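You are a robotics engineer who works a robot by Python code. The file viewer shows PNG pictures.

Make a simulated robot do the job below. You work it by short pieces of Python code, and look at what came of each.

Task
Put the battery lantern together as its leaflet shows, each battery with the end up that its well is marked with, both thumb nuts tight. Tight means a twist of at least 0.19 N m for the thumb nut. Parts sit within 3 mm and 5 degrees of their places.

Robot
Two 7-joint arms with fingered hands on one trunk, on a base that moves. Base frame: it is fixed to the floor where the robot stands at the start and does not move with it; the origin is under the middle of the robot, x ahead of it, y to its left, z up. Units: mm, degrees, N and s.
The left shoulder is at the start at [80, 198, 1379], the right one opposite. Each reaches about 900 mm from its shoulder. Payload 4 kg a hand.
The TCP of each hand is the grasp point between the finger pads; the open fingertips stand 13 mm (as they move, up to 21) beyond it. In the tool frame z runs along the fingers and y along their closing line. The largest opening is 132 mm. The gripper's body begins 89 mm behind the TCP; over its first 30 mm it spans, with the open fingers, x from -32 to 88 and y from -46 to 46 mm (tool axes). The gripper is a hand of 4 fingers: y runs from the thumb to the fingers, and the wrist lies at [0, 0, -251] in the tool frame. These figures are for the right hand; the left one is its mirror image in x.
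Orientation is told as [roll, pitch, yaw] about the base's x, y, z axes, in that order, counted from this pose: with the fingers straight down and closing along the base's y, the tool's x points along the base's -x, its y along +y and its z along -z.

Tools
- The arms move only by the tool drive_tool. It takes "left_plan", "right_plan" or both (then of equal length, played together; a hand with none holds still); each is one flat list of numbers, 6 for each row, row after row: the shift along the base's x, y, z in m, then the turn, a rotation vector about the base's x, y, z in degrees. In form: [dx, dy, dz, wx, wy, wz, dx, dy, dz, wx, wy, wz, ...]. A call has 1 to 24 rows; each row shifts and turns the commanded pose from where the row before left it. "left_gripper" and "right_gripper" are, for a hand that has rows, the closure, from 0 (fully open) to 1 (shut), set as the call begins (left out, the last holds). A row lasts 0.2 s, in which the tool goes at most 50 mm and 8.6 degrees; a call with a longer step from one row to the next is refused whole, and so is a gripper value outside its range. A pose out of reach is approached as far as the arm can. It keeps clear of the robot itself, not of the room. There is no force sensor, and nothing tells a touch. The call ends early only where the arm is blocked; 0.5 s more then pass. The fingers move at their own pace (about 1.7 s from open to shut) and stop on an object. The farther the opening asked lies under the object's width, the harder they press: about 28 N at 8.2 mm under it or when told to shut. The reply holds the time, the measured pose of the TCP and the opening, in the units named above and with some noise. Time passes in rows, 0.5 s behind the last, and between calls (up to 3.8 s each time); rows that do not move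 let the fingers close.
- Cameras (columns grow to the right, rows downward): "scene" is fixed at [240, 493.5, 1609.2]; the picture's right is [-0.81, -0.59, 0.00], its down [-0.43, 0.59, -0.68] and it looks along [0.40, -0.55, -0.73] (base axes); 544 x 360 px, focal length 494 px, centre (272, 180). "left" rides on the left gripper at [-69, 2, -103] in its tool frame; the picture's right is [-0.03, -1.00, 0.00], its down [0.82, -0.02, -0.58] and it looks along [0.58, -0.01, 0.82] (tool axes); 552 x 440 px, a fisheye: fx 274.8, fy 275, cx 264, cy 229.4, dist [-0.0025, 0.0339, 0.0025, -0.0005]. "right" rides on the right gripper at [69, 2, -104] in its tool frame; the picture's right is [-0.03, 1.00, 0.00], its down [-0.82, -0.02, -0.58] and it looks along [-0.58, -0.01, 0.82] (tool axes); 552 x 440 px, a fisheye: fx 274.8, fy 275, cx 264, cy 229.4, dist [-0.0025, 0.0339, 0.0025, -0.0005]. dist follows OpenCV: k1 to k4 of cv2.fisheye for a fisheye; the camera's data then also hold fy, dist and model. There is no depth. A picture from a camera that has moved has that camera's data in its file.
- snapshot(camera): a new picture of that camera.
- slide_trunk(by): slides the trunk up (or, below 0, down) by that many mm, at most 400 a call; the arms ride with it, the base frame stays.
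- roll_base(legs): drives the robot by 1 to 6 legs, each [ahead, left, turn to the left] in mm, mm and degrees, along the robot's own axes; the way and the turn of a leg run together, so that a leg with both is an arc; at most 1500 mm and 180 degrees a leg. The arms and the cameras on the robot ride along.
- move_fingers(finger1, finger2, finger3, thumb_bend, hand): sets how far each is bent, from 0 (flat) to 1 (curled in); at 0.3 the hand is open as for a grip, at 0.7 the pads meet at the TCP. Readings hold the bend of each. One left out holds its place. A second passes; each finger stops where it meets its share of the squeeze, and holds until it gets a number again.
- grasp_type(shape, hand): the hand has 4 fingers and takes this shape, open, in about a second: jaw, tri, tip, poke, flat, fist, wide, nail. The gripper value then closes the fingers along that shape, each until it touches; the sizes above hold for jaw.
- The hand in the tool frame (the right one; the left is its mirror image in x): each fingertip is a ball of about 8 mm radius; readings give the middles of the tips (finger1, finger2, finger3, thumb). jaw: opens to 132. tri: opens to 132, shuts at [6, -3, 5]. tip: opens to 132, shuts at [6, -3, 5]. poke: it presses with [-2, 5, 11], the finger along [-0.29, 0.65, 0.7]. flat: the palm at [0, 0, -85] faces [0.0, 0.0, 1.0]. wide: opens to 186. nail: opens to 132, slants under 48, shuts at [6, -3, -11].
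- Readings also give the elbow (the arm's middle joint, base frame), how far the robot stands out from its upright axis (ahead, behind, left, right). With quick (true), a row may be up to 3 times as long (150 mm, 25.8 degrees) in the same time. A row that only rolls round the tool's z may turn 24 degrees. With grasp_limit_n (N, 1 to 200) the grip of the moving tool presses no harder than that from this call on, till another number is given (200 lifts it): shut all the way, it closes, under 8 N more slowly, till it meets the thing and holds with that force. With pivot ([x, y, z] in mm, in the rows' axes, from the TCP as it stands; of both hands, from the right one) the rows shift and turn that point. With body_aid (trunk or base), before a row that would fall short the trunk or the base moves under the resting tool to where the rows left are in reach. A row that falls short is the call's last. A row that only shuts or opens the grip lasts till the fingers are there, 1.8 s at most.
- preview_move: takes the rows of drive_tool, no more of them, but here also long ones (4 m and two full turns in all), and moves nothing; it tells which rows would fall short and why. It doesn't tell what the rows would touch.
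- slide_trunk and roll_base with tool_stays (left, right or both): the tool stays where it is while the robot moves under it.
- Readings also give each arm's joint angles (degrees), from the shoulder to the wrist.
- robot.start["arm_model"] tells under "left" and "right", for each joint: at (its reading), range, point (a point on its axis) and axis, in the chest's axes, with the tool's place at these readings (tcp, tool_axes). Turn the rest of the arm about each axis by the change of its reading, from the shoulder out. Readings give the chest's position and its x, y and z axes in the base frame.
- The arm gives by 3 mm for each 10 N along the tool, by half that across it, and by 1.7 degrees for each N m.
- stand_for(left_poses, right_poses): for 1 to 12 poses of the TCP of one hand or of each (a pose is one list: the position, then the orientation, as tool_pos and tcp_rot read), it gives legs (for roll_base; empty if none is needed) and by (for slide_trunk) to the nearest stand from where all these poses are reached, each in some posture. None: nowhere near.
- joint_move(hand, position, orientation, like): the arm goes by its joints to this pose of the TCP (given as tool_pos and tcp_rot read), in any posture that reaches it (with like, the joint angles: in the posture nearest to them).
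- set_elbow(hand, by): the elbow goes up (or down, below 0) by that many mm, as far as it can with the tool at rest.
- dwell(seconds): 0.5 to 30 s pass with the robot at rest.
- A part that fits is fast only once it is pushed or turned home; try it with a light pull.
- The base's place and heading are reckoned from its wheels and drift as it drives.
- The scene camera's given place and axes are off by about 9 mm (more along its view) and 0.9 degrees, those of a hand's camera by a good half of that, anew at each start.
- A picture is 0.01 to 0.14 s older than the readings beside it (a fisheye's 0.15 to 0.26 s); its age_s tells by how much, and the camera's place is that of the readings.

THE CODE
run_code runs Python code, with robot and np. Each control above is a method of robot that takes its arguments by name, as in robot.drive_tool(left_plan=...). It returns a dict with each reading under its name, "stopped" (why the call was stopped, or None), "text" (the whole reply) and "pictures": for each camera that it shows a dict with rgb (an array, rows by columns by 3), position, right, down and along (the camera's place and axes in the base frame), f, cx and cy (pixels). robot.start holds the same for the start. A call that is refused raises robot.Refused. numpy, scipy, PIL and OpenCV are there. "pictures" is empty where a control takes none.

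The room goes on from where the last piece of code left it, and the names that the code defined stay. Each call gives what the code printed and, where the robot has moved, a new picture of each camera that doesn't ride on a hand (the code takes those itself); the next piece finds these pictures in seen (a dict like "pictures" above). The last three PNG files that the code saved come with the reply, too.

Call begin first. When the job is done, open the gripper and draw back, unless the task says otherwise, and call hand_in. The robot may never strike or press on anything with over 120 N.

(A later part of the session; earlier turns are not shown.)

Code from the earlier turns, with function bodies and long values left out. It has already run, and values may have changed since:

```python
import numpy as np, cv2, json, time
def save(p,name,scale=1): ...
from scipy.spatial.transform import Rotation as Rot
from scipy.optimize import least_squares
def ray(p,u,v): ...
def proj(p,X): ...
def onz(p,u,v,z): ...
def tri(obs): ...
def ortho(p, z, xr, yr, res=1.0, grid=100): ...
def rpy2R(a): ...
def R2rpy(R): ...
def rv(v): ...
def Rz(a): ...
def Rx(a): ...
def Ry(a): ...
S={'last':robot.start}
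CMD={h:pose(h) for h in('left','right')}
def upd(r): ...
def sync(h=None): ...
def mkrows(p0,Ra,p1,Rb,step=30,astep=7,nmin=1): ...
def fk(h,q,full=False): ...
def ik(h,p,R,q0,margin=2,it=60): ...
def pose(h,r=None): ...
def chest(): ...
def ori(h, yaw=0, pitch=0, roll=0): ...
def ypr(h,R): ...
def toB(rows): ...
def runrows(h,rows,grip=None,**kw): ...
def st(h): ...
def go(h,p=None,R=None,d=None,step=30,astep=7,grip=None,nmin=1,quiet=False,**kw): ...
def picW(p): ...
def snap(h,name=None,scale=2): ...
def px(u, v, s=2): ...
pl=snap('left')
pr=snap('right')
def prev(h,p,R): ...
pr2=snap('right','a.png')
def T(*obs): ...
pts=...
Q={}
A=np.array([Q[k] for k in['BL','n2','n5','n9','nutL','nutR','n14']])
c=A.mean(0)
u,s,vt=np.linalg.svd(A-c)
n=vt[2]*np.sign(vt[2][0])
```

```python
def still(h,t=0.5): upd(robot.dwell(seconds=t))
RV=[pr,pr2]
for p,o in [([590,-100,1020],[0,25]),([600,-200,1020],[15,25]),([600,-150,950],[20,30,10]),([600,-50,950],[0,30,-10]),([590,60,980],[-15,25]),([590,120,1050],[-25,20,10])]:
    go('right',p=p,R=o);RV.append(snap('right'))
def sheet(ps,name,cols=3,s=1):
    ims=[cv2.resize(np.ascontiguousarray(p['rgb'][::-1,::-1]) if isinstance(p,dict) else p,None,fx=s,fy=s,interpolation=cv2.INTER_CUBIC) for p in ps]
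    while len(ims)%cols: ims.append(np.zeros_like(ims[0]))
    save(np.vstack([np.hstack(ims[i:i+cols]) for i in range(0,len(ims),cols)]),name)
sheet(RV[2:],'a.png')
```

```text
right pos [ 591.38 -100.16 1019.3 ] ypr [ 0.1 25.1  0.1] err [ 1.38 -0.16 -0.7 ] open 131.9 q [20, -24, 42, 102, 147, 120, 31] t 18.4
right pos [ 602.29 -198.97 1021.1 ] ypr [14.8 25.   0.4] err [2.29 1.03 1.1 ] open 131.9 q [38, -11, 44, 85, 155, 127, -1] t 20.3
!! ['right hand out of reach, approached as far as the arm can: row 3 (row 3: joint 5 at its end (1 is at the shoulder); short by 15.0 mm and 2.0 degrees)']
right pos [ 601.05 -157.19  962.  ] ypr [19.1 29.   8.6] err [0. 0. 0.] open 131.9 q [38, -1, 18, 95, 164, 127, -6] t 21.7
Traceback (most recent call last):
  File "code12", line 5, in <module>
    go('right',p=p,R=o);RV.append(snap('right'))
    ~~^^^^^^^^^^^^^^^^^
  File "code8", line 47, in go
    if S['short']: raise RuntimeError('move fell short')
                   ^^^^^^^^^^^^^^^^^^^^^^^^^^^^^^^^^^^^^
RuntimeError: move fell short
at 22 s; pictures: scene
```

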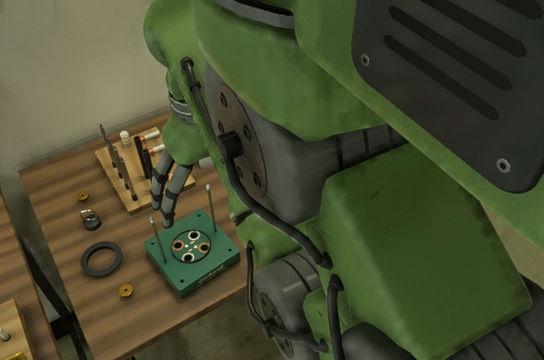

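```python
def still(h,t=0.5): upd(robot.dwell(seconds=t))
def look(h,name=None,t=0.5):
    still(h,t);return snap(h,name)
RV.append(look('right'));st('right')
for p,o in [([600,-50,960],[0,25,-10]),([590,60,980],[-15,25]),([590,120,1050],[-25,20,10])]:
    go('right',p=p,R=o);RV.append(look('right'));st('right')
def sheet(ps,name,cols=3,s=1):
    ims=[cv2.resize(np.ascontiguousarray(p['rgb'][::-1,::-1]) if isinstance(p,dict) else p,None,fx=s,fy=s,interpolation=cv2.INTER_CUBIC) for p in ps]
    while len(ims)%cols: ims.append(np.zeros_like(ims[0]))
    save(np.vstack([np.hstack(ims[i:i+cols]) for i in range(0,len(ims),cols)]),name)
sheet(RV[2:],'a.png')
```

```text
right pos [ 601.14 -157.69  960.8 ] ypr [19.1 29.   8.6] err [ 0.09 -0.5  -1.2 ] open 131.9 q [38, -1, 18, 95, 164, 127, -6] t 22.2
right pos [597.54 -51.08 959.8 ] ypr [  0.1  25.1 -10.3] err [-2.46 -1.08 -0.2 ] open 131.9 q [1, -15, 17, 113, 134, 110, 52] t 24.1
right pos [597.58 -51.17 959.7 ] ypr [  0.1  25.1 -10.3] err [-2.42 -1.17 -0.3 ] open 131.9 q [1, -15, 17, 113, 134, 110, 52] t 24.6
right pos [589.34  61.34 979.5 ] ypr [-14.9  25.1  -0.5] err [-0.66  1.34 -0.5 ] open 131.9 q [-17, -14, 19, 113, 125, 119, 77] t 25.9
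right pos [589.    61.09 979.9 ] ypr [-14.8  25.   -0.3] err [-1.    1.09 -0.1 ] open 131.9 q [-17, -14, 19, 113, 126, 119, 77] t 26.4
right pos [ 586.99  121.33 1051.4 ] ypr [-24.9  20.1   9.7] err [-3.01  1.33  1.4 ] open 131.9 q [-21, -11, 30, 111, 116, 142, 75] t 27.6
right pos [ 587.05  120.92 1051.2 ] ypr [-24.9  20.1   9.7] err [-2.95  0.92  1.2 ] open 131.9 q [-21, -11, 30, 111, 116, 142, 75] t 28.1
at 28 s; pictures: scene, a.png
```

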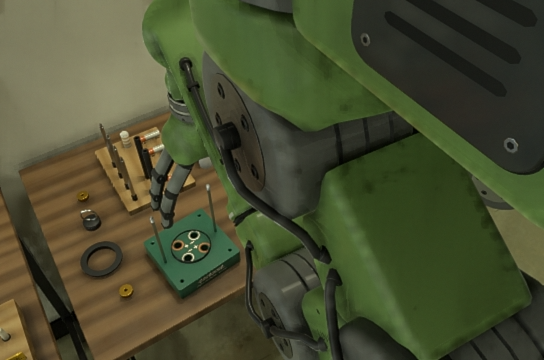

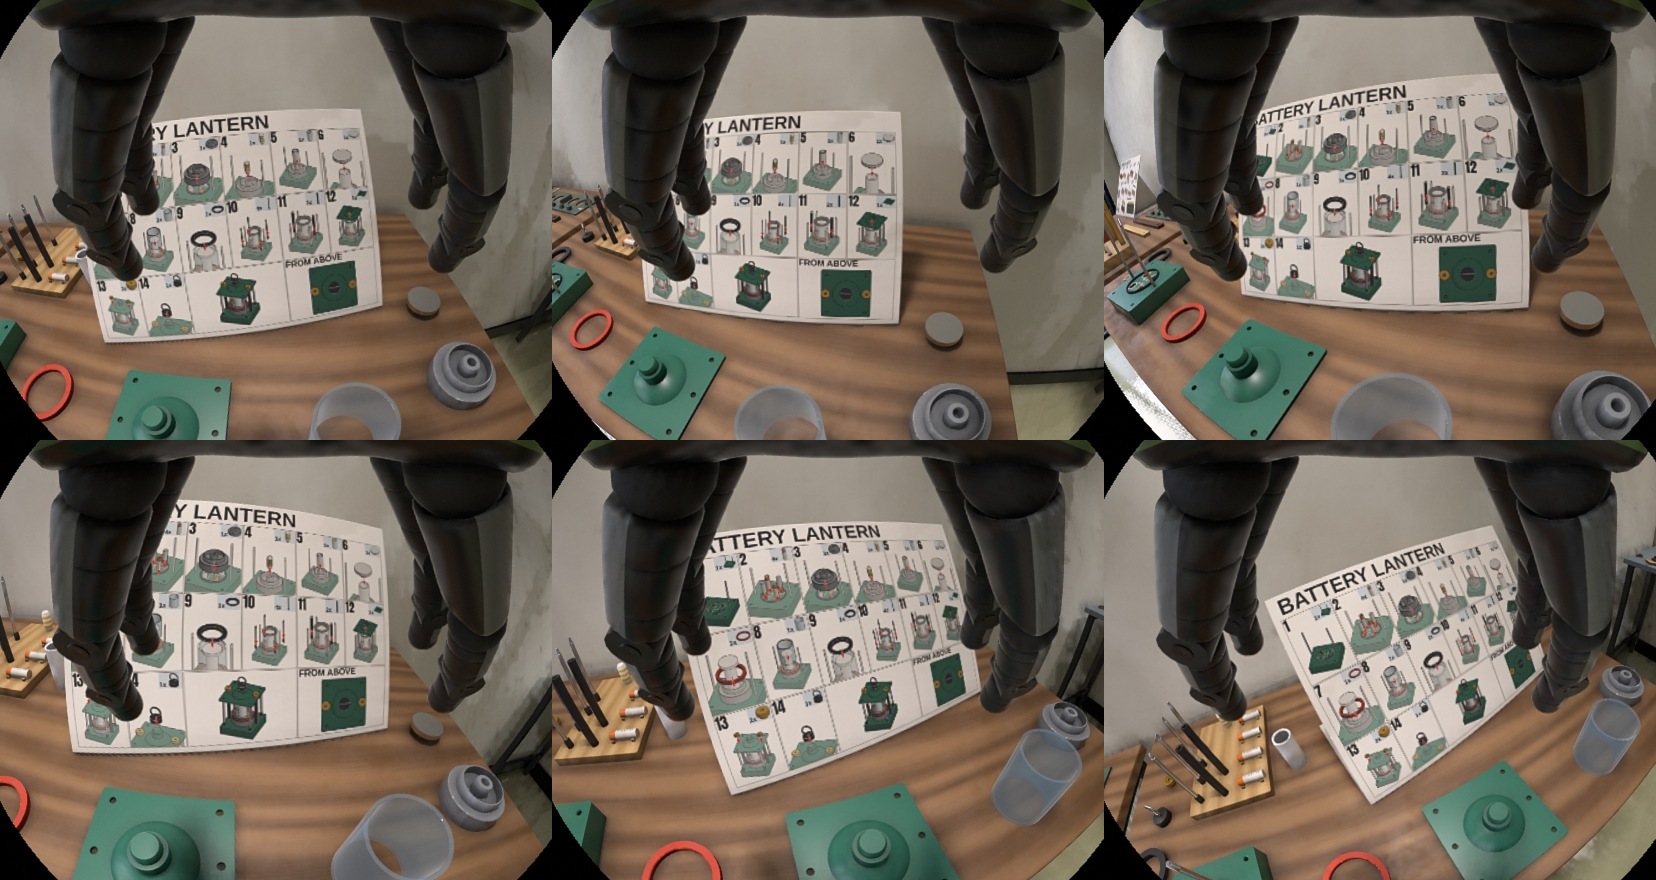

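```python
def rays(p,uv):
    uv=np.asarray(uv,float);x=(uv[:,0]-p['cx'])/p['f'];y=(uv[:,1]-p['cy'])/p['fy']
    td=np.hypot(x,y);k=p['dist'];t=td.copy()
    for i in range(8):
        t-=(t*(1+k[0]*t**2+k[1]*t**4+k[2]*t**6+k[3]*t**8)-td)/(1+3*k[0]*t**2+5*k[1]*t**4+7*k[2]*t**6+9*k[3]*t**8)
    s=np.sin(t)/np.maximum(td,1e-9)
    return np.stack([x*s,y*s,np.cos(t)],1)
def camR(p): return np.stack([p['right'],p['down'],p['along']],1)
for p in RV:
    t,R=p['tcp'];print(R.T@(p['position']-t),(R.T@camR(p)).T.ravel().round(4)*100)
sift=cv2.SIFT_create(contrastThreshold=0.02)
def handmask(ps):
    g=np.max([cv2.cvtColor(p['rgb'],cv2.COLOR_RGB2GRAY) for p in ps],0)
    sd=np.std([cv2.GaussianBlur(p['rgb'],(0,0),2).astype(float) for p in ps],0).mean(-1)
    m=(g<95)
    m=cv2.morphologyEx(m.astype(np.uint8),cv2.MORPH_OPEN,np.ones((5,5)))
    return cv2.dilate(m,np.ones((15,15)))>0
MASK={'right':handmask(RV)}
def feats(p):
    if 'kp' not in p:
        g=cv2.cvtColor(p['rgb'],cv2.COLOR_RGB2GRAY);g=cv2.resize(g,None,fx=2,fy=2,interpolation=cv2.INTER_CUBIC)
        m=cv2.resize((~MASK[p['cam']]).astype(np.uint8)*255,None,fx=2,fy=2,interpolation=cv2.INTER_NEAREST)
        k,d=sift.detectAndCompute(g,m)
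        p['kp']=(np.array([x.pt for x in k])-0.25+0.5)/2-0.5;p['des']=d
    return p['kp'],p['des']
def tracks(ps,tol=0.02):
    par={}
    def find(a):
        while par.setdefault(a,a)!=a: a=par[a]
        return a
    bf=cv2.BFMatcher()
    for i in range(len(ps)):
        for j in range(i+1,len(ps)):
            k1,d1=feats(ps[i]);k2,d2=feats(ps[j])
            b=ps[j]['position']-ps[i]['position']
            if np.linalg.norm(b)<1: continue
            b=b/np.linalg.norm(b)
            r1=rays(ps[i],k1)@camR(ps[i]).T;r2=rays(ps[j],k2)@camR(ps[j]).T
            for m,n in bf.knnMatch(d1,d2,k=2):
                if m.distance<0.7*n.distance:
                    nn=np.cross(b,r1[m.queryIdx]);nn/=np.linalg.norm(nn)
                    if abs(nn@r2[m.trainIdx])<tol: par[find((i,m.queryIdx))]=find((j,m.trainIdx))
    G={}
    for a in list(par): G.setdefault(find(a),[]).append(a)
    out=[]
    for g in G.values():
        if len(g)>=3 and len(set(a[0] for a in g))==len(g): out.append([(i,*ps[i]['kp'][k]) for i,k in g])
    return out
TR=tracks(RV);print(len(TR),np.bincount([len(t) for t in TR]))
save(MASK['right'].astype(np.uint8)[::-1,::-1]*255,'a.png')
```

```text
[  68.46    1.04 -102.98] [ -2.57  99.97  -0.01 -81.61  -2.11 -57.74 -57.72  -1.49  81.65]
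[  68.35   -0.13 -102.62] [ -2.54  99.97  -0.16 -81.6   -2.17 -57.76 -57.73  -1.33  81.64]
[  68.44    0.44 -102.62] [ -2.57  99.97   0.14 -81.67  -2.02 -57.68 -57.64  -1.58  81.69]
[  68.6     0.43 -103.93] [ -2.75  99.96   0.13 -81.46  -2.17 -57.96 -57.94  -1.69  81.5 ]
[  68.86    0.73 -104.52] [ -2.77  99.96   0.12 -81.45  -2.18 -57.98 -57.96  -1.71  81.48]
[  66.98    2.   -104.2 ] [ -2.6   99.97   0.05 -81.66  -2.09 -57.69 -57.67  -1.54  81.68]
[  68.56    2.29 -102.38] [ -2.72  99.96   0.09 -81.53  -2.16 -57.87 -57.84  -1.65  81.57]
[  69.5     0.82 -102.58] [ -2.52  99.96  -0.05 -81.61  -2.09 -57.76 -57.74  -1.42  81.63]
1011 [  0   0   0 409 243 143 101  78  37]
at 28 s; pictures: a.png
```

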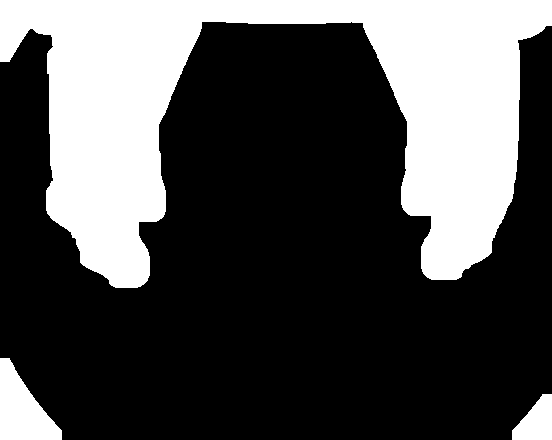

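```python
def prep(ps,TR):
    vi=np.array([o[0] for t in TR for o in t]);ti=np.array([k for k,t in enumerate(TR) for o in t]);uv=np.array([o[1:] for t in TR for o in t])
    return vi,ti,rays(ps[0],uv),uv
def resid(Cp,CR,vi,ti,d,nT,w=None,ret=False):
    D=np.einsum('nij,nj->ni',CR[vi],d);O=Cp[vi]
    M=np.eye(3)-D[:,:,None]*D[:,None,:]
    ww=np.ones(len(vi)) if w is None else w
    for it in range(2):
        A=np.zeros((nT,3,3));b=np.zeros((nT,3))
        np.add.at(A,ti,M*ww[:,None,None]);np.add.at(b,ti,np.einsum('nij,nj->ni',M,O)*ww[:,None])
        X=np.linalg.solve(A+1e-14*np.eye(3),b[...,None])[...,0]
        V=X[ti]-O;L=np.linalg.norm(V,axis=1);ww=(1 if w is None else w)*(300/L)**2
    e=np.einsum('nji,nj->ni',CR[vi],V/L[:,None]-D)*275
    return (e,X) if ret else e
def base_of(p,mode):
    if mode=='cam': return p['position'],camR(p)
    t,R=p['tcp'];m=MOUNT0[p['cam']];return t+R@m[0],R@m[1]
MOUNT0={}
for h,ps in(('right',RV),('left',[pl])):
    MOUNT0[h]=(np.mean([p['tcp'][1].T@(p['position']-p['tcp'][0]) for p in ps],0),Rot.from_matrix([p['tcp'][1].T@camR(p) for p in ps]).mean().as_matrix())
def calib(ps,TR,mode,free=False,x0=None,sp=1.0,sr=0.15):
    B=[base_of(p,mode) for p in ps];Bp=np.array([b[0] for b in B]);BR=np.array([Rot.from_matrix(b[1]).as_matrix() for b in B]);n=len(ps)
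    def poses(x):
        Cp=Bp+BR@x[:3];CR=BR@rv(x[3:6])
        if free:
            y=x[6:].reshape(n,6);Cp=Cp+y[:,:3];CR=Rot.from_rotvec(np.radians(y[:,3:])).as_matrix()@CR
        return Cp,CR
    x=np.zeros(6+6*n*free)
    if x0 is not None:x[:6]=x0
    for thr in(3,1.2,0.9):
        vi,ti,d,uv=prep(ps,TR)
        def f(x):
            e=resid(*poses(x),vi,ti,d,len(TR)).ravel()
            e=np.sign(e)*np.sqrt(2*0.25*(np.sqrt(1+(e/0.5)**2)-1))
            pr_=[x[:3]/10*0.3]
            if free: pr_.append((x[6:].reshape(n,6)/np.array([sp]*3+[sr]*3)).ravel()*0.5)
            return np.concatenate([e]+pr_)
        s=least_squares(f,x,max_nfev=12);x=s.x
        e,X=resid(*poses(x),vi,ti,d,len(TR),ret=True);en=np.linalg.norm(e,axis=1)
        mx=np.zeros(len(TR));np.maximum.at(mx,ti,en)
        print(mode,free,'n',len(TR),'median',np.median(en).round(3),x[:6])
        X=X[mx<thr];TR=[t for t,m in zip(TR,mx) if m<thr]
    return x,X,TR,poses(x)
for mode in('cam','tcp'):
    x,X,T2,_=calib(RV,TR,mode)
    x,X,T2,_=calib(RV,TR,mode,True,x);print(x[6:].reshape(-1,6))
```

```text
cam False n 1011 median 0.667 [ 7.62 -3.32  6.97 -0.84 -0.55  0.7 ]
cam False n 979 median 0.648 [ 7.53 -3.39  6.92 -0.76 -0.58  0.61]
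cam False n 523 median 0.537 [ 7.35 -4.45  6.36 -0.72 -0.56  0.55]
cam True n 1011 median 0.246 [-1.35  5.99 10.91 -1.05 -0.3   0.03]
cam True n 979 median 0.207 [ 1.4  -1.28  8.25 -0.53 -0.38  0.01]
cam True n 938 median 0.198 [ 1.08 -1.21  7.84 -0.51 -0.36  0.04]
[[ 0.19 -0.94 -0.12  0.02 -0.08 -0.13]
 [-1.12  1.15 -0.28 -0.02  0.22  0.  ]
 [-0.28 -0.61  0.71  0.17 -0.14  0.09]
 [-0.06 -0.39 -0.48 -0.04  0.04 -0.02]
 [ 0.63  0.48 -0.1  -0.07 -0.    0.  ]
 [ 0.25  0.44 -0.19 -0.01  0.02 -0.03]
 [-0.77 -0.25  0.36 -0.09 -0.03  0.06]
 [ 1.16  0.12  0.1  -0.04 -0.02 -0.  ]]
tcp False n 1011 median 0.683 [ 4.79  0.75  5.71 -0.32 -0.7   0.58]
tcp False n 977 median 0.654 [ 4.66  0.81  5.71 -0.24 -0.73  0.5 ]
tcp False n 392 median 0.489 [ 3.94  0.15  5.51 -0.12 -0.86  0.24]
tcp True n 1011 median 0.245 [-1.87  7.13  9.88 -0.96 -0.2   0.  ]
tcp True n 979 median 0.207 [ 0.85  0.03  7.26 -0.44 -0.28 -0.01]
tcp True n 938 median 0.198 [ 0.56  0.1   6.87 -0.42 -0.26  0.01]
[[-0.22 -1.09 -0.3   0.   -0.03 -0.09]
 [-0.98  0.09 -0.8   0.06  0.25  0.08]
 [ 0.05 -0.95  0.06  0.11 -0.06  0.1 ]
 [-0.08 -0.54 -0.02  0.   -0.06 -0.09]
 [-0.04  0.38  0.86  0.02 -0.1  -0.09]
 [ 1.09  1.36  1.02 -0.01  0.05 -0.01]
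 [-0.3   0.56 -0.19 -0.12 -0.05  0.01]
 [ 0.49  0.18 -0.63 -0.03  0.05  0.06]]
at 28 s; pictures: none, as the robot has not moved
```

```python
CORR={'right':x[:6].copy(),'left':np.zeros(6)}
def fix(p):
    h=p['cam'];q=dict(p);t,R=p['tcp'];m=MOUNT0[h];c=CORR[h]
    Bp=t+R@m[0];BR=R@m[1];CR=BR@rv(c[3:]);q['position']=Bp+BR@c[:3];q['right'],q['down'],q['along']=CR.T
    return q
sel=(X[:,2]>780)&(X[:,0]>690)&(X[:,0]<950)&(X[:,1]<160)&(X[:,1]>-260)
A=X[sel]
for k in range(5):
    c=A.mean(0);u,s,vt=np.linalg.svd(A-c,full_matrices=False);n=vt[2]*np.sign(vt[2][0]);dd=(A-c)@n;A=A[abs(dd)<max(2,2*dd.std())]
print(c,n,len(A),dd.std(),np.degrees(np.arctan2(n[1],n[0])),np.degrees(np.arcsin(n[2])))
e1=np.cross(n,[0,0,1]);e1/=np.linalg.norm(e1);e2=np.cross(e1,n);print(e1,e2)
LF=(c,n,e1,e2)
def leaf(p,a=(-240,240),b=(-190,190),res=0.4):
    c,n,e1,e2=LF
    U,V=np.meshgrid(np.arange(a[0],a[1],res),np.arange(b[1],b[0],-res))
    uv=proj(p,c+U[...,None]*e1+V[...,None]*e2).astype(np.float32)
    return cv2.remap(p['rgb'],uv[...,0],uv[...,1],cv2.INTER_LANCZOS4)
save(leaf(fix(RV[5])),'a.png')
print(np.sort(X[X[:,2]<790][:,2]).round())
```

```text
[796.3  -15.38 911.73] [ 0.85  0.16 -0.5 ] 788 0.6925676348361675 10.507199844617421 -30.089769807653262
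[ 0.18 -0.98  0.  ] [0.49 0.09 0.87]
[203. 203. 745. 748. 751. 751. 751. 756. 757. 757. 758. 759. 759. 759. 760. 761. 762. 762. 764. 765. 767. 767. 767. 768. 768. 768. 770. 770. 772. 772. 772.
 773. 773. 773. 773. 773. 774. 774. 775. 775. 775. 775. 775. 776. 776. 776. 777. 777. 778. 778. 778. 779. 779. 779. 779. 779. 780. 781. 783. 783. 784. 784.
 785. 785. 786. 786. 787. 788. 788. 788. 789. 789. 789. 790.]
at 28 s; pictures: a.png
```

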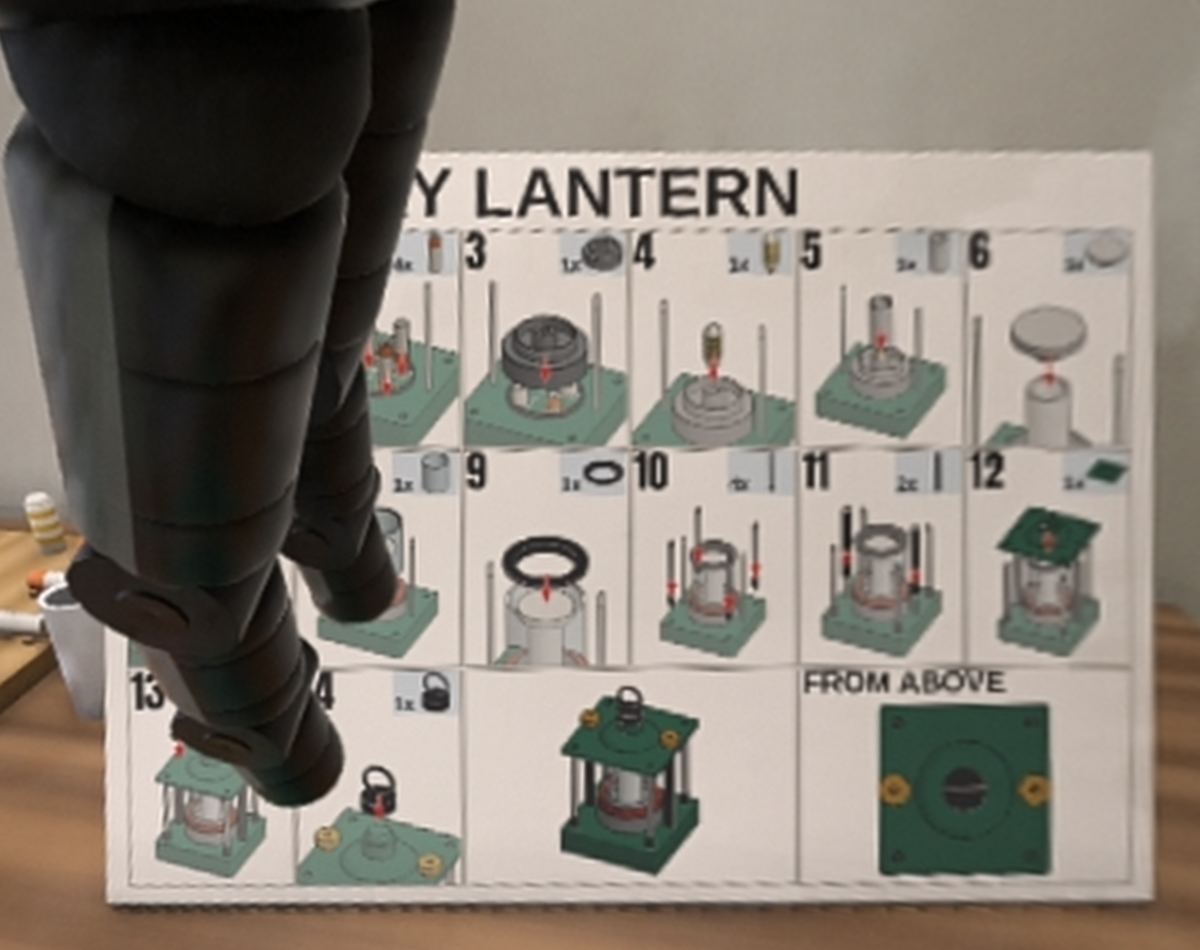

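```python
def cam2tcp(h,C,R):
    return np.array(C)-R@(MOUNT0[h][0]+MOUNT0[h][1]@CORR[h][:3])
c,n,e1,e2=LF
R=ori('right',10.5,25)
CU=[]
for a,b in [(-122,50),(12,50),(146,50),(146,-35),(12,-35),(-122,-35),(-122,-90),(20,-80)]:
    t=cam2tcp('right',c+a*e1+b*e2-185*n,R)
    tips=[t+R@np.array(x) for x in S['last']['right_fingertips']]
    print(t,'clear',min((c-x)@n for x in tips)-8)
    go('right',p=t,R=R);CU.append(look('right'))
save(np.hstack([leaf(fix(CU[0]),(-195,-50),(5,105),0.18),leaf(fix(CU[1]),(-60,85),(5,105),0.18)]),'a.png')
save(np.hstack([leaf(fix(CU[2]),(75,220),(5,105),0.18),leaf(fix(CU[5]),(-195,-50),(-82,18),0.18)]),'b.png')
save(np.hstack([leaf(fix(CU[4]),(-60,85),(-82,18),0.18),leaf(fix(CU[3]),(75,220),(-82,18),0.18)]),'c.png')
```

```text
[739.56  96.74 986.43] clear 45.388598279152134
right pos [737.77  97.04 986.5 ] ypr [10.5 25.2 -0.2] err [-1.79  0.3   0.07] open 131.9 q [-9, 11, 15, 87, 145, 108, 54] t 29.8
[764.   -35.02 986.43] clear 45.388598279152106
right pos [764.37 -34.47 985.9 ] ypr [10.4 25.2 -0.1] err [ 0.38  0.55 -0.53] open 131.9 q [7, 15, 14, 81, 153, 106, 39] t 32.2
[ 788.43 -166.77  986.43] clear 45.38859827915218
right pos [ 787.52 -165.44  986.9 ] ypr [10.5 25.2 -0.2] err [-0.91  1.33  0.47] open 131.9 q [21, 27, 11, 67, 161, 102, 27] t 34.4
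[ 746.53 -174.54  912.89] clear 45.38859827915228
!! ['right hand out of reach, approached as far as the arm can: row 3 (row 3: joint 5 at its end (1 is at the shoulder); short by 30.0 mm and 0.0 degrees)']
right pos [ 761.12 -172.98  938.9 ] ypr [10.5 25.2 -0.3] err [0. 0. 0.] open 131.9 q [23, 22, 9, 70, 164, 97, 26] t 36.0
Traceback (most recent call last):
  File "code17", line 11, in <module>
    go('right',p=t,R=R);CU.append(look('right'))
    ~~^^^^^^^^^^^^^^^^^
  File "code8", line 47, in go
    if S['short']: raise RuntimeError('move fell short')
                   ^^^^^^^^^^^^^^^^^^^^^^^^^^^^^^^^^^^^^
RuntimeError: move fell short
at 36 s; pictures: scene
```

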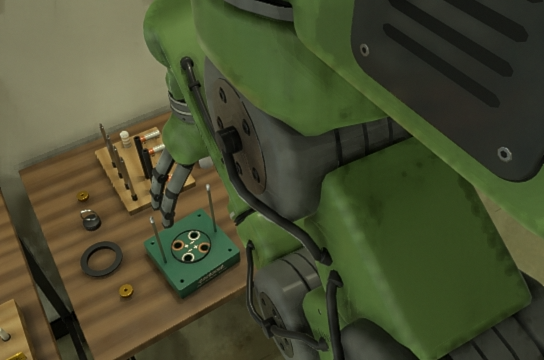

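```python
CU.append(look('right'))
for a,b in [(12,-35),(-122,-35),(-122,-90),(0,-80)]:
    t=cam2tcp('right',c+a*e1+b*e2-180*n,R)
    try: go('right',p=t,R=R)
    except RuntimeError: pass
    CU.append(look('right'))
save(np.hstack([leaf(fix(CU[0]),(-195,-50),(5,105),0.18),leaf(fix(CU[1]),(-60,85),(5,105),0.18)]),'a.png')
save(np.hstack([leaf(fix(CU[2]),(75,220),(5,105),0.18),leaf(fix(CU[5]),(-195,-50),(-82,18),0.18)]),'b.png')
save(np.hstack([leaf(fix(CU[4]),(-60,85),(-82,18),0.18),leaf(fix(CU[3]),(75,220),(-82,18),0.18)]),'c.png')
```

```text
right pos [726.31 -40.9  911.9 ] ypr [10.3 24.7  0. ] err [-0.04  1.1   1.52] open 131.9 q [8, 8, 11, 83, 159, 95, 42] t 38.1
right pos [700.39  90.78 911.8 ] ypr [10.3 24.7  0. ] err [-1.52  1.03  1.42] open 131.9 q [-9, 3, 12, 86, 152, 93, 61] t 40.6
right pos [674.55  82.93 864.6 ] ypr [10.3 24.8 -0. ] err [-0.25 -1.79  1.81] open 131.9 q [-9, 0, 9, 86, 155, 84, 64] t 42.0
right pos [700.93 -32.82 873.1 ] ypr [10.4 24.7 -0.1] err [-1.05  1.5   1.66] open 131.9 q [8, 4, 10, 82, 162, 87, 45] t 44.4
at 45 s; pictures: scene, a.png, b.png, c.png
```

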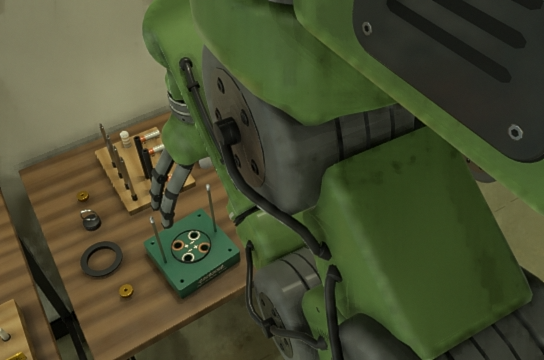

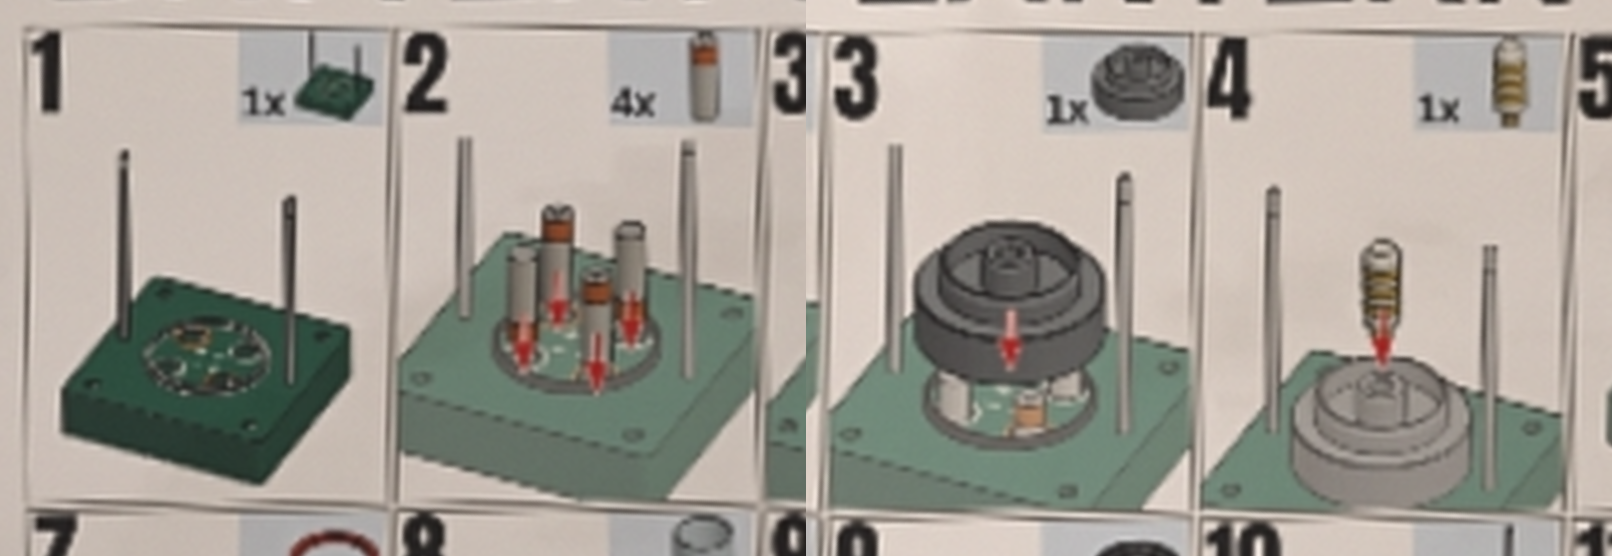

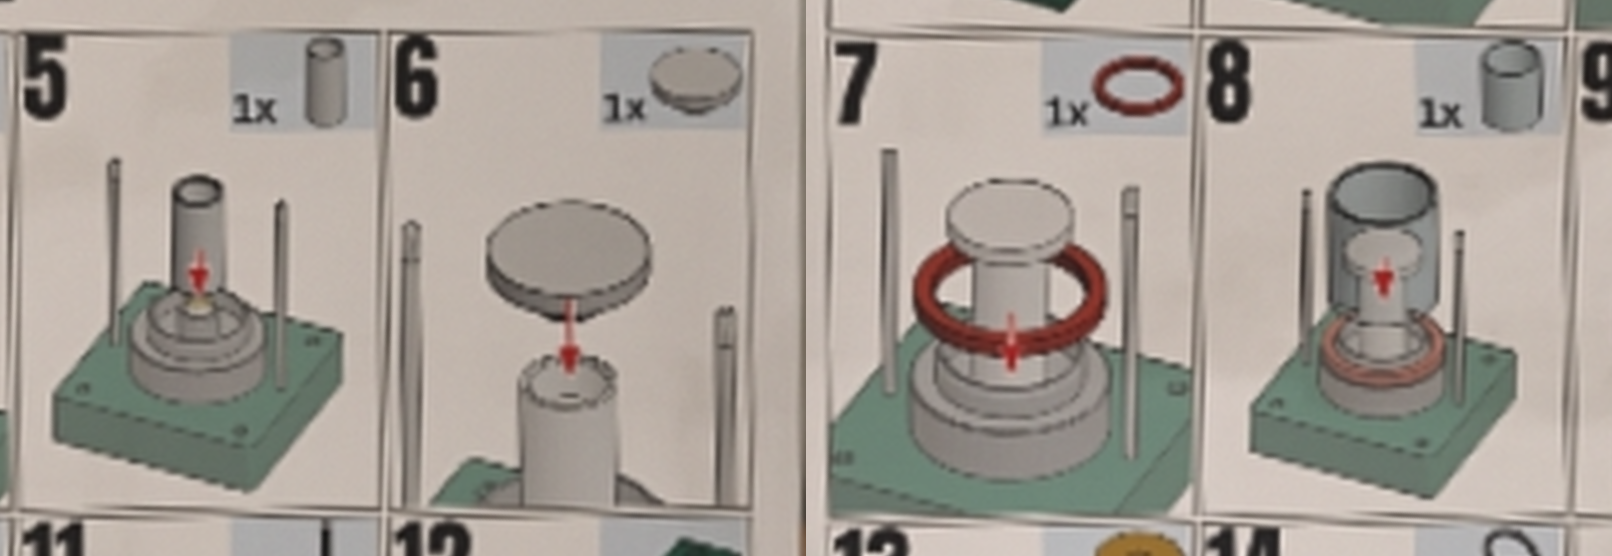

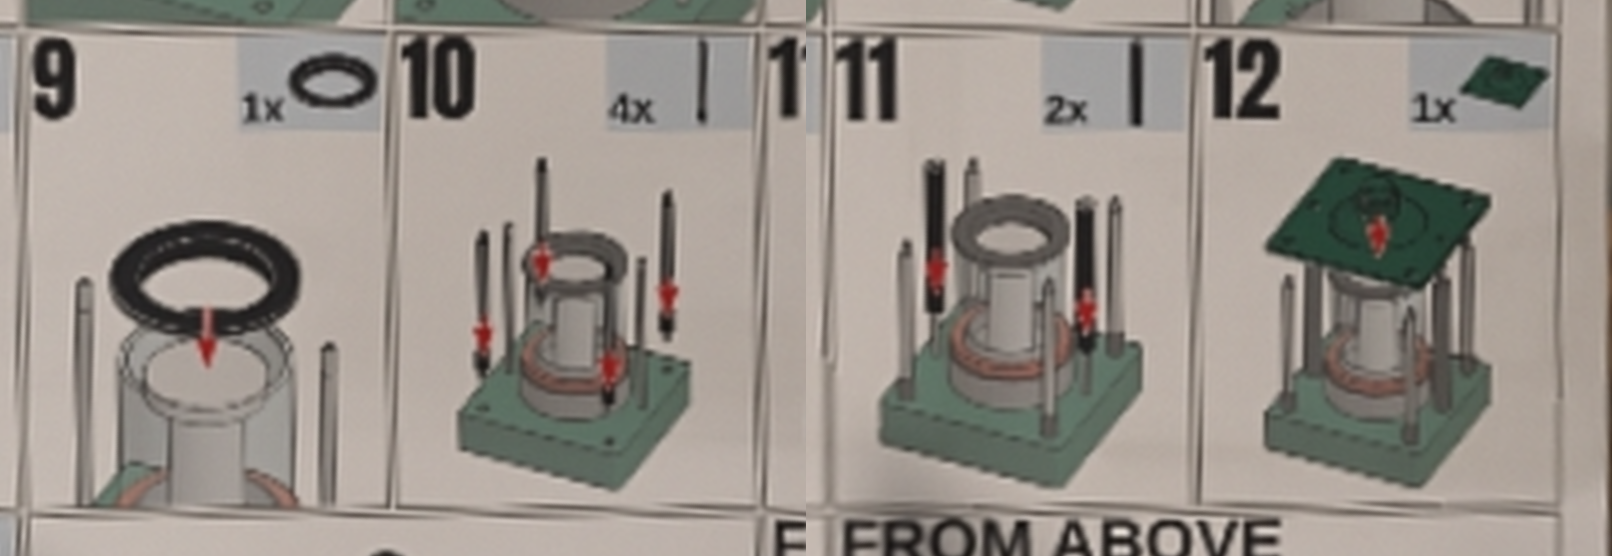

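```python
save(np.hstack([leaf(fix(CU[6]),(-195,-50),(-170,-70),0.18),leaf(fix(CU[7]),(-60,85),(-170,-70),0.18)]),'a.png')
save(leaf(fix(CU[3]),(75,220),(-170,-70),0.2),'b.png')
sheet([CU[7]],'c.png',1,2)
```

```text
at 45 s; pictures: a.png, b.png, c.png
```

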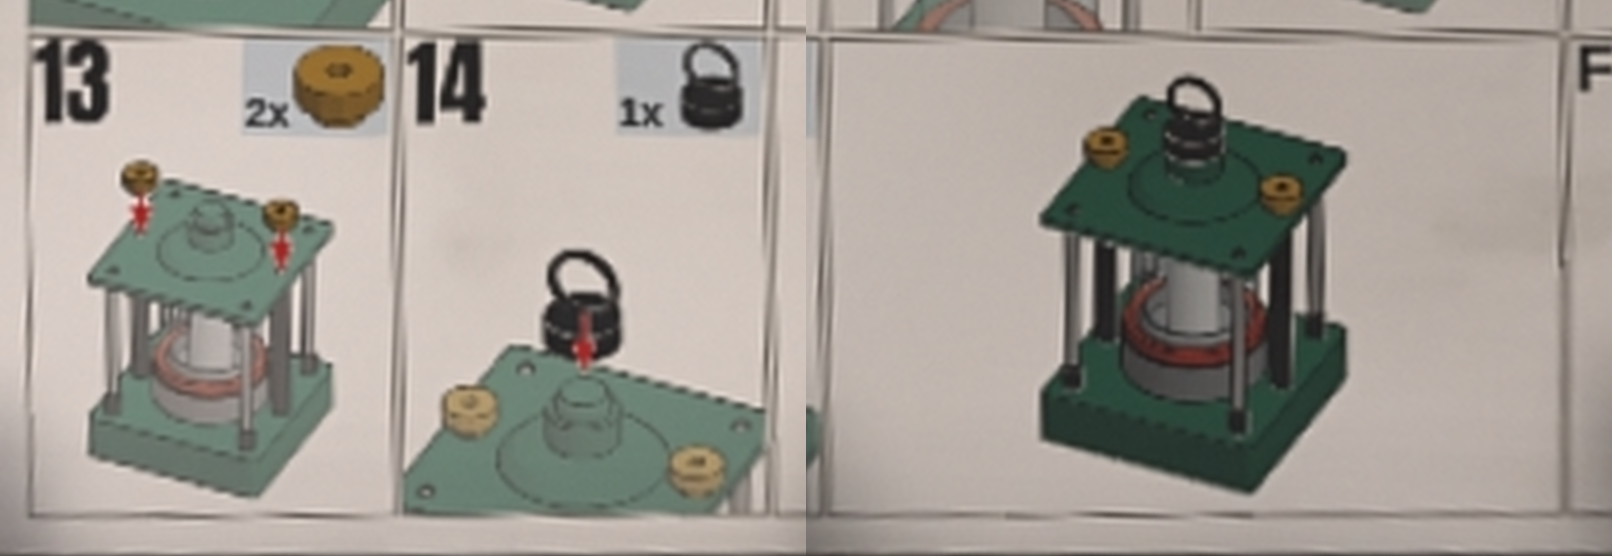

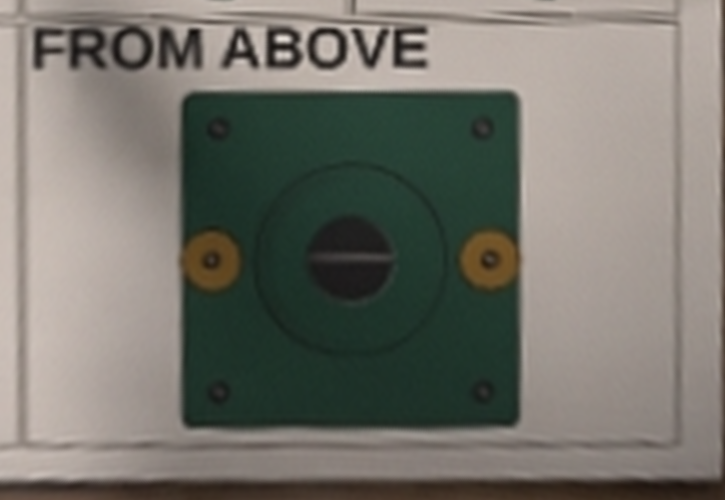

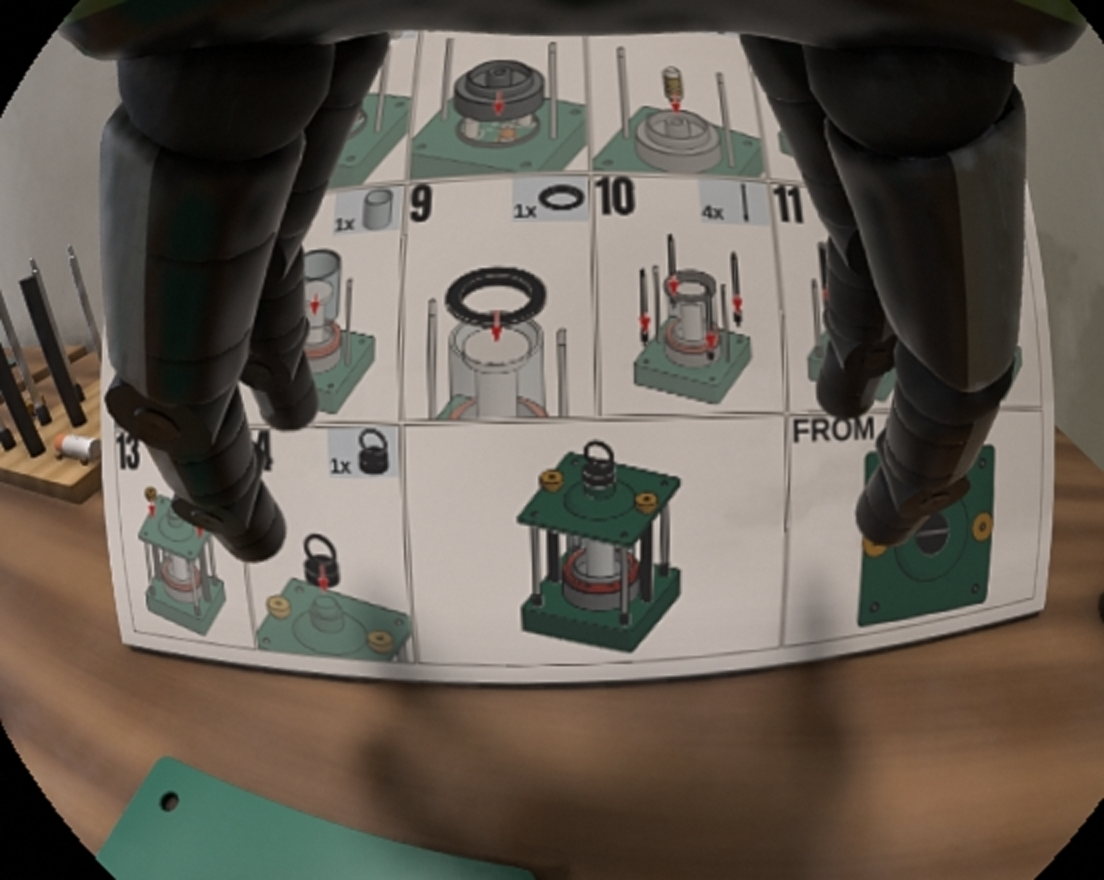

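```python
def tryg(*a,**k):
    try: go(*a,**k);return True
    except RuntimeError: return False
go('right',p=[660,-40,960],R=[0,10])
SV=[]
for p,o in [([660,-250,930],[0,5]),([700,-320,870],[0,10]),([620,-300,930],[-30,0]),([580,-160,940],[-30,0]),([570,20,900],[0,0]),([580,190,880],[10,0])]:
    tryg('right',p=p,R=o);SV.append(look('right'))
sheet(SV,'a.png')
```

```text
right pos [659.05 -40.46 959.6 ] ypr [ 0.3  9.8 -0.2] err [-0.95 -0.46 -0.4 ] open 131.9 q [6, 3, 24, 85, 134, 129, 37] t 46.2
right pos [ 659.42 -249.33  931.  ] ypr [0.3 5.  0.3] err [-0.58  0.67  1.  ] open 131.9 q [30, 21, 16, 62, 142, 119, 19] t 48.4
right pos [ 697.82 -319.56  870.8 ] ypr [ 0.1  9.8 -0. ] err [-2.18  0.44  0.8 ] open 131.9 q [35, 43, -1, 38, 160, 86, 27] t 50.9
right pos [ 620.43 -298.84  932.1 ] ypr [-29.9  -0.1  -0.1] err [0.43 1.16 2.1 ] open 131.9 q [36, 24, 16, 59, 136, 124, 40] t 53.0
right pos [ 577.99 -158.85  941.5 ] ypr [-29.9  -0.1   0. ] err [-2.01  1.15  1.5 ] open 131.9 q [23, 0, 28, 81, 124, 141, 41] t 55.6
right pos [568.75  22.06 900.2 ] ypr [0.2 0.1 0. ] err [-1.25  2.06  0.2 ] open 131.9 q [-2, -7, 24, 88, 130, 133, 43] t 58.3
right pos [578.76 193.5  880.6 ] ypr [ 9.9 -0.   0.1] err [-1.24  3.5   0.6 ] open 131.9 q [-26, 5, 16, 77, 136, 124, 63] t 60.6
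at 61 s; pictures: scene, a.png
```

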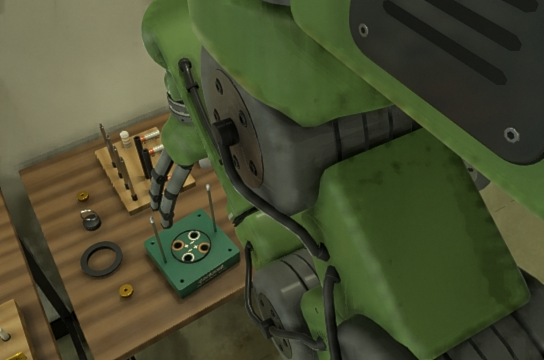

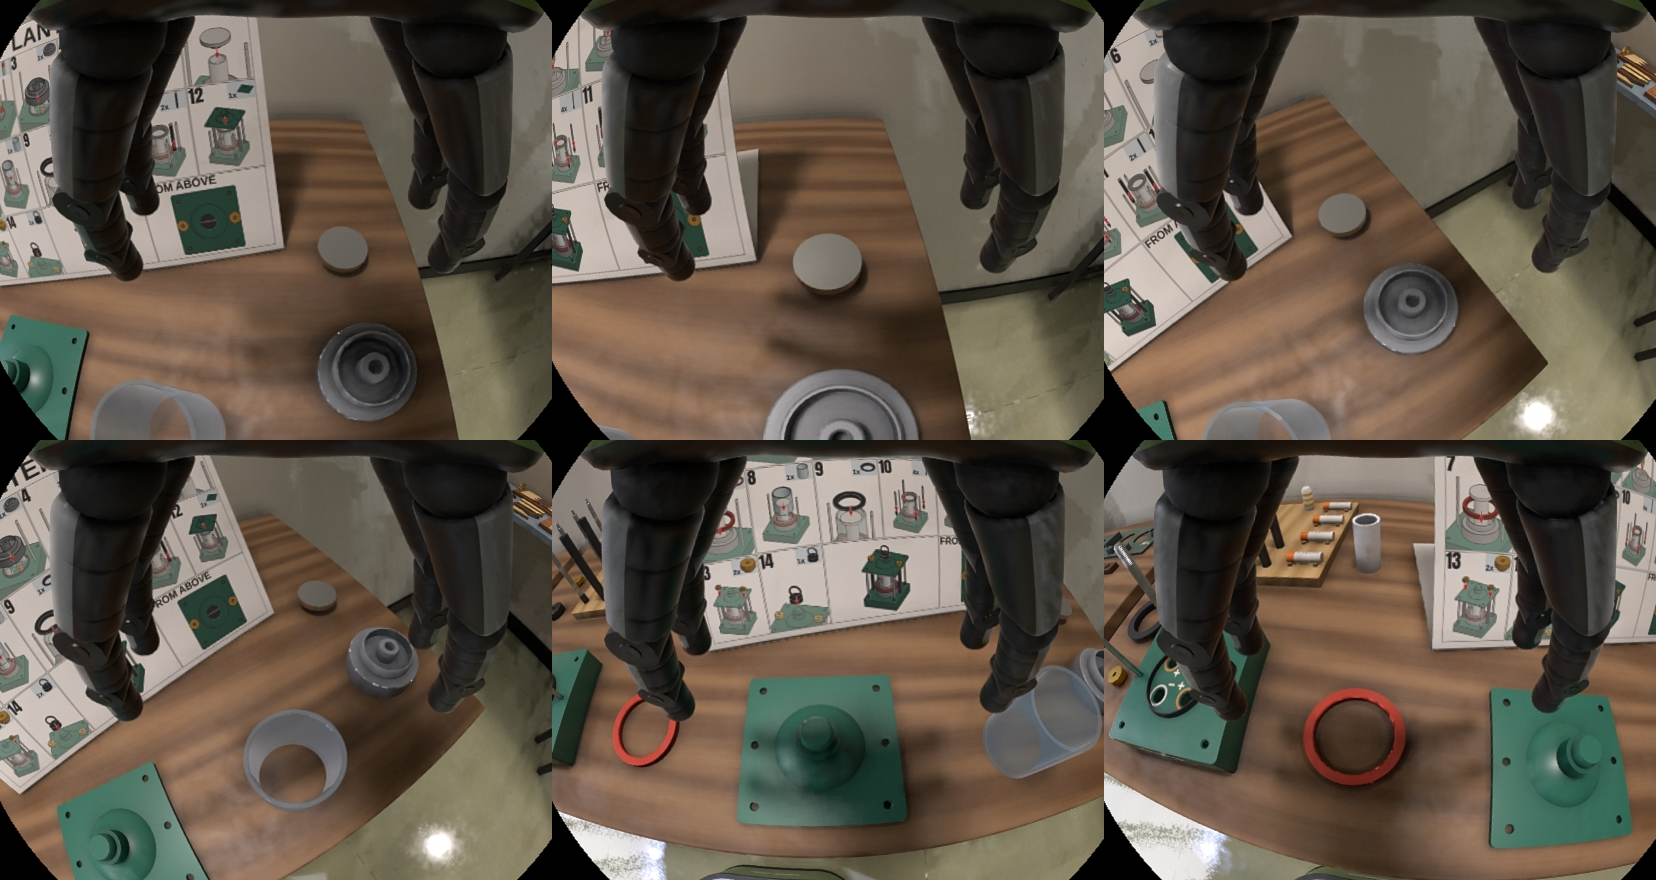

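```python
go('right',p=[580,150,1000],R=[0,0]);go('right',p=[600,-200,1040],R=[0,0])
LV=[]
for p,o in [([560,330,1040],[-30,10]),([620,220,1020],[-25,20]),([660,130,1000],[-10,25,10]),([660,130,1000],[-40,15,-10]),([700,200,1020],[-50,10,0]),([640,250,1000],[-10,0,0]),([600,390,1020],[0,0]),([600,480,1020],[-45,0])]:
    tryg('left',p=p,R=o);LV.append(look('left'))
sheet(LV,'a.png',4,0.7)
```

```text
right pos [ 580.22  151.16 1000.7 ] ypr [ 0.1 -0.   0. ] err [0.22 1.16 0.7 ] open 131.9 q [-21, -5, 43, 79, 109, 160, 40] t 62.6
right pos [ 600.25 -200.33 1039.4 ] ypr [-0.  -0.3  0.2] err [ 0.25 -0.33 -0.6 ] open 131.9 q [27, -4, 64, 52, 120, 147, 3] t 65.5
left pos [ 558.75  328.97 1041.7 ] ypr [-30.  10.  -0.] err [-1.25 -1.03  1.7 ] open 131.8 q [-8, -32, 67, 84, 129, 140, 15] t 67.7
left pos [ 616.58  216.54 1021.  ] ypr [-25.2  20.1   0.4] err [-3.42 -3.46  1.  ] open 131.8 q [-23, -15, 49, 84, 138, 122, 46] t 69.8
left pos [ 656.76  127.51 1003.6 ] ypr [-10.2  25.2  10.2] err [-3.24 -2.49  3.6 ] open 131.8 q [-41, 4, 37, 68, 120, 113, 81] t 71.7
left pos [ 658.43  127.65 1001.7 ] ypr [-39.9  14.8  -9.7] err [-1.57 -2.35  1.7 ] open 131.8 q [-24, 8, 39, 61, 152, 120, 35] t 74.2
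left pos [ 698.13  197.83 1020.5 ] ypr [-50.1  10.2   0.1] err [-1.87 -2.17  0.5 ] open 131.8 q [-19, 11, 43, 55, 139, 127, 16] t 75.8
left pos [ 636.88  248.26 1002.9 ] ypr [-9.7 -0.  -0.1] err [-3.12 -1.74  2.9 ] open 131.8 q [-19, 2, 48, 60, 123, 143, 42] t 77.8
left pos [ 596.78  388.87 1022.3 ] ypr [-0.   0.2 -0.1] err [-3.22 -1.13  2.3 ] open 131.8 q [-1, -16, 63, 67, 117, 151, 28] t 80.5
left pos [ 597.94  478.11 1023.5 ] ypr [-45.    0.1  -0.2] err [-2.06 -1.89  3.5 ] open 131.8 q [11, -18, 73, 56, 124, 143, -22] t 82.9
at 83 s; pictures: scene, a.png
```

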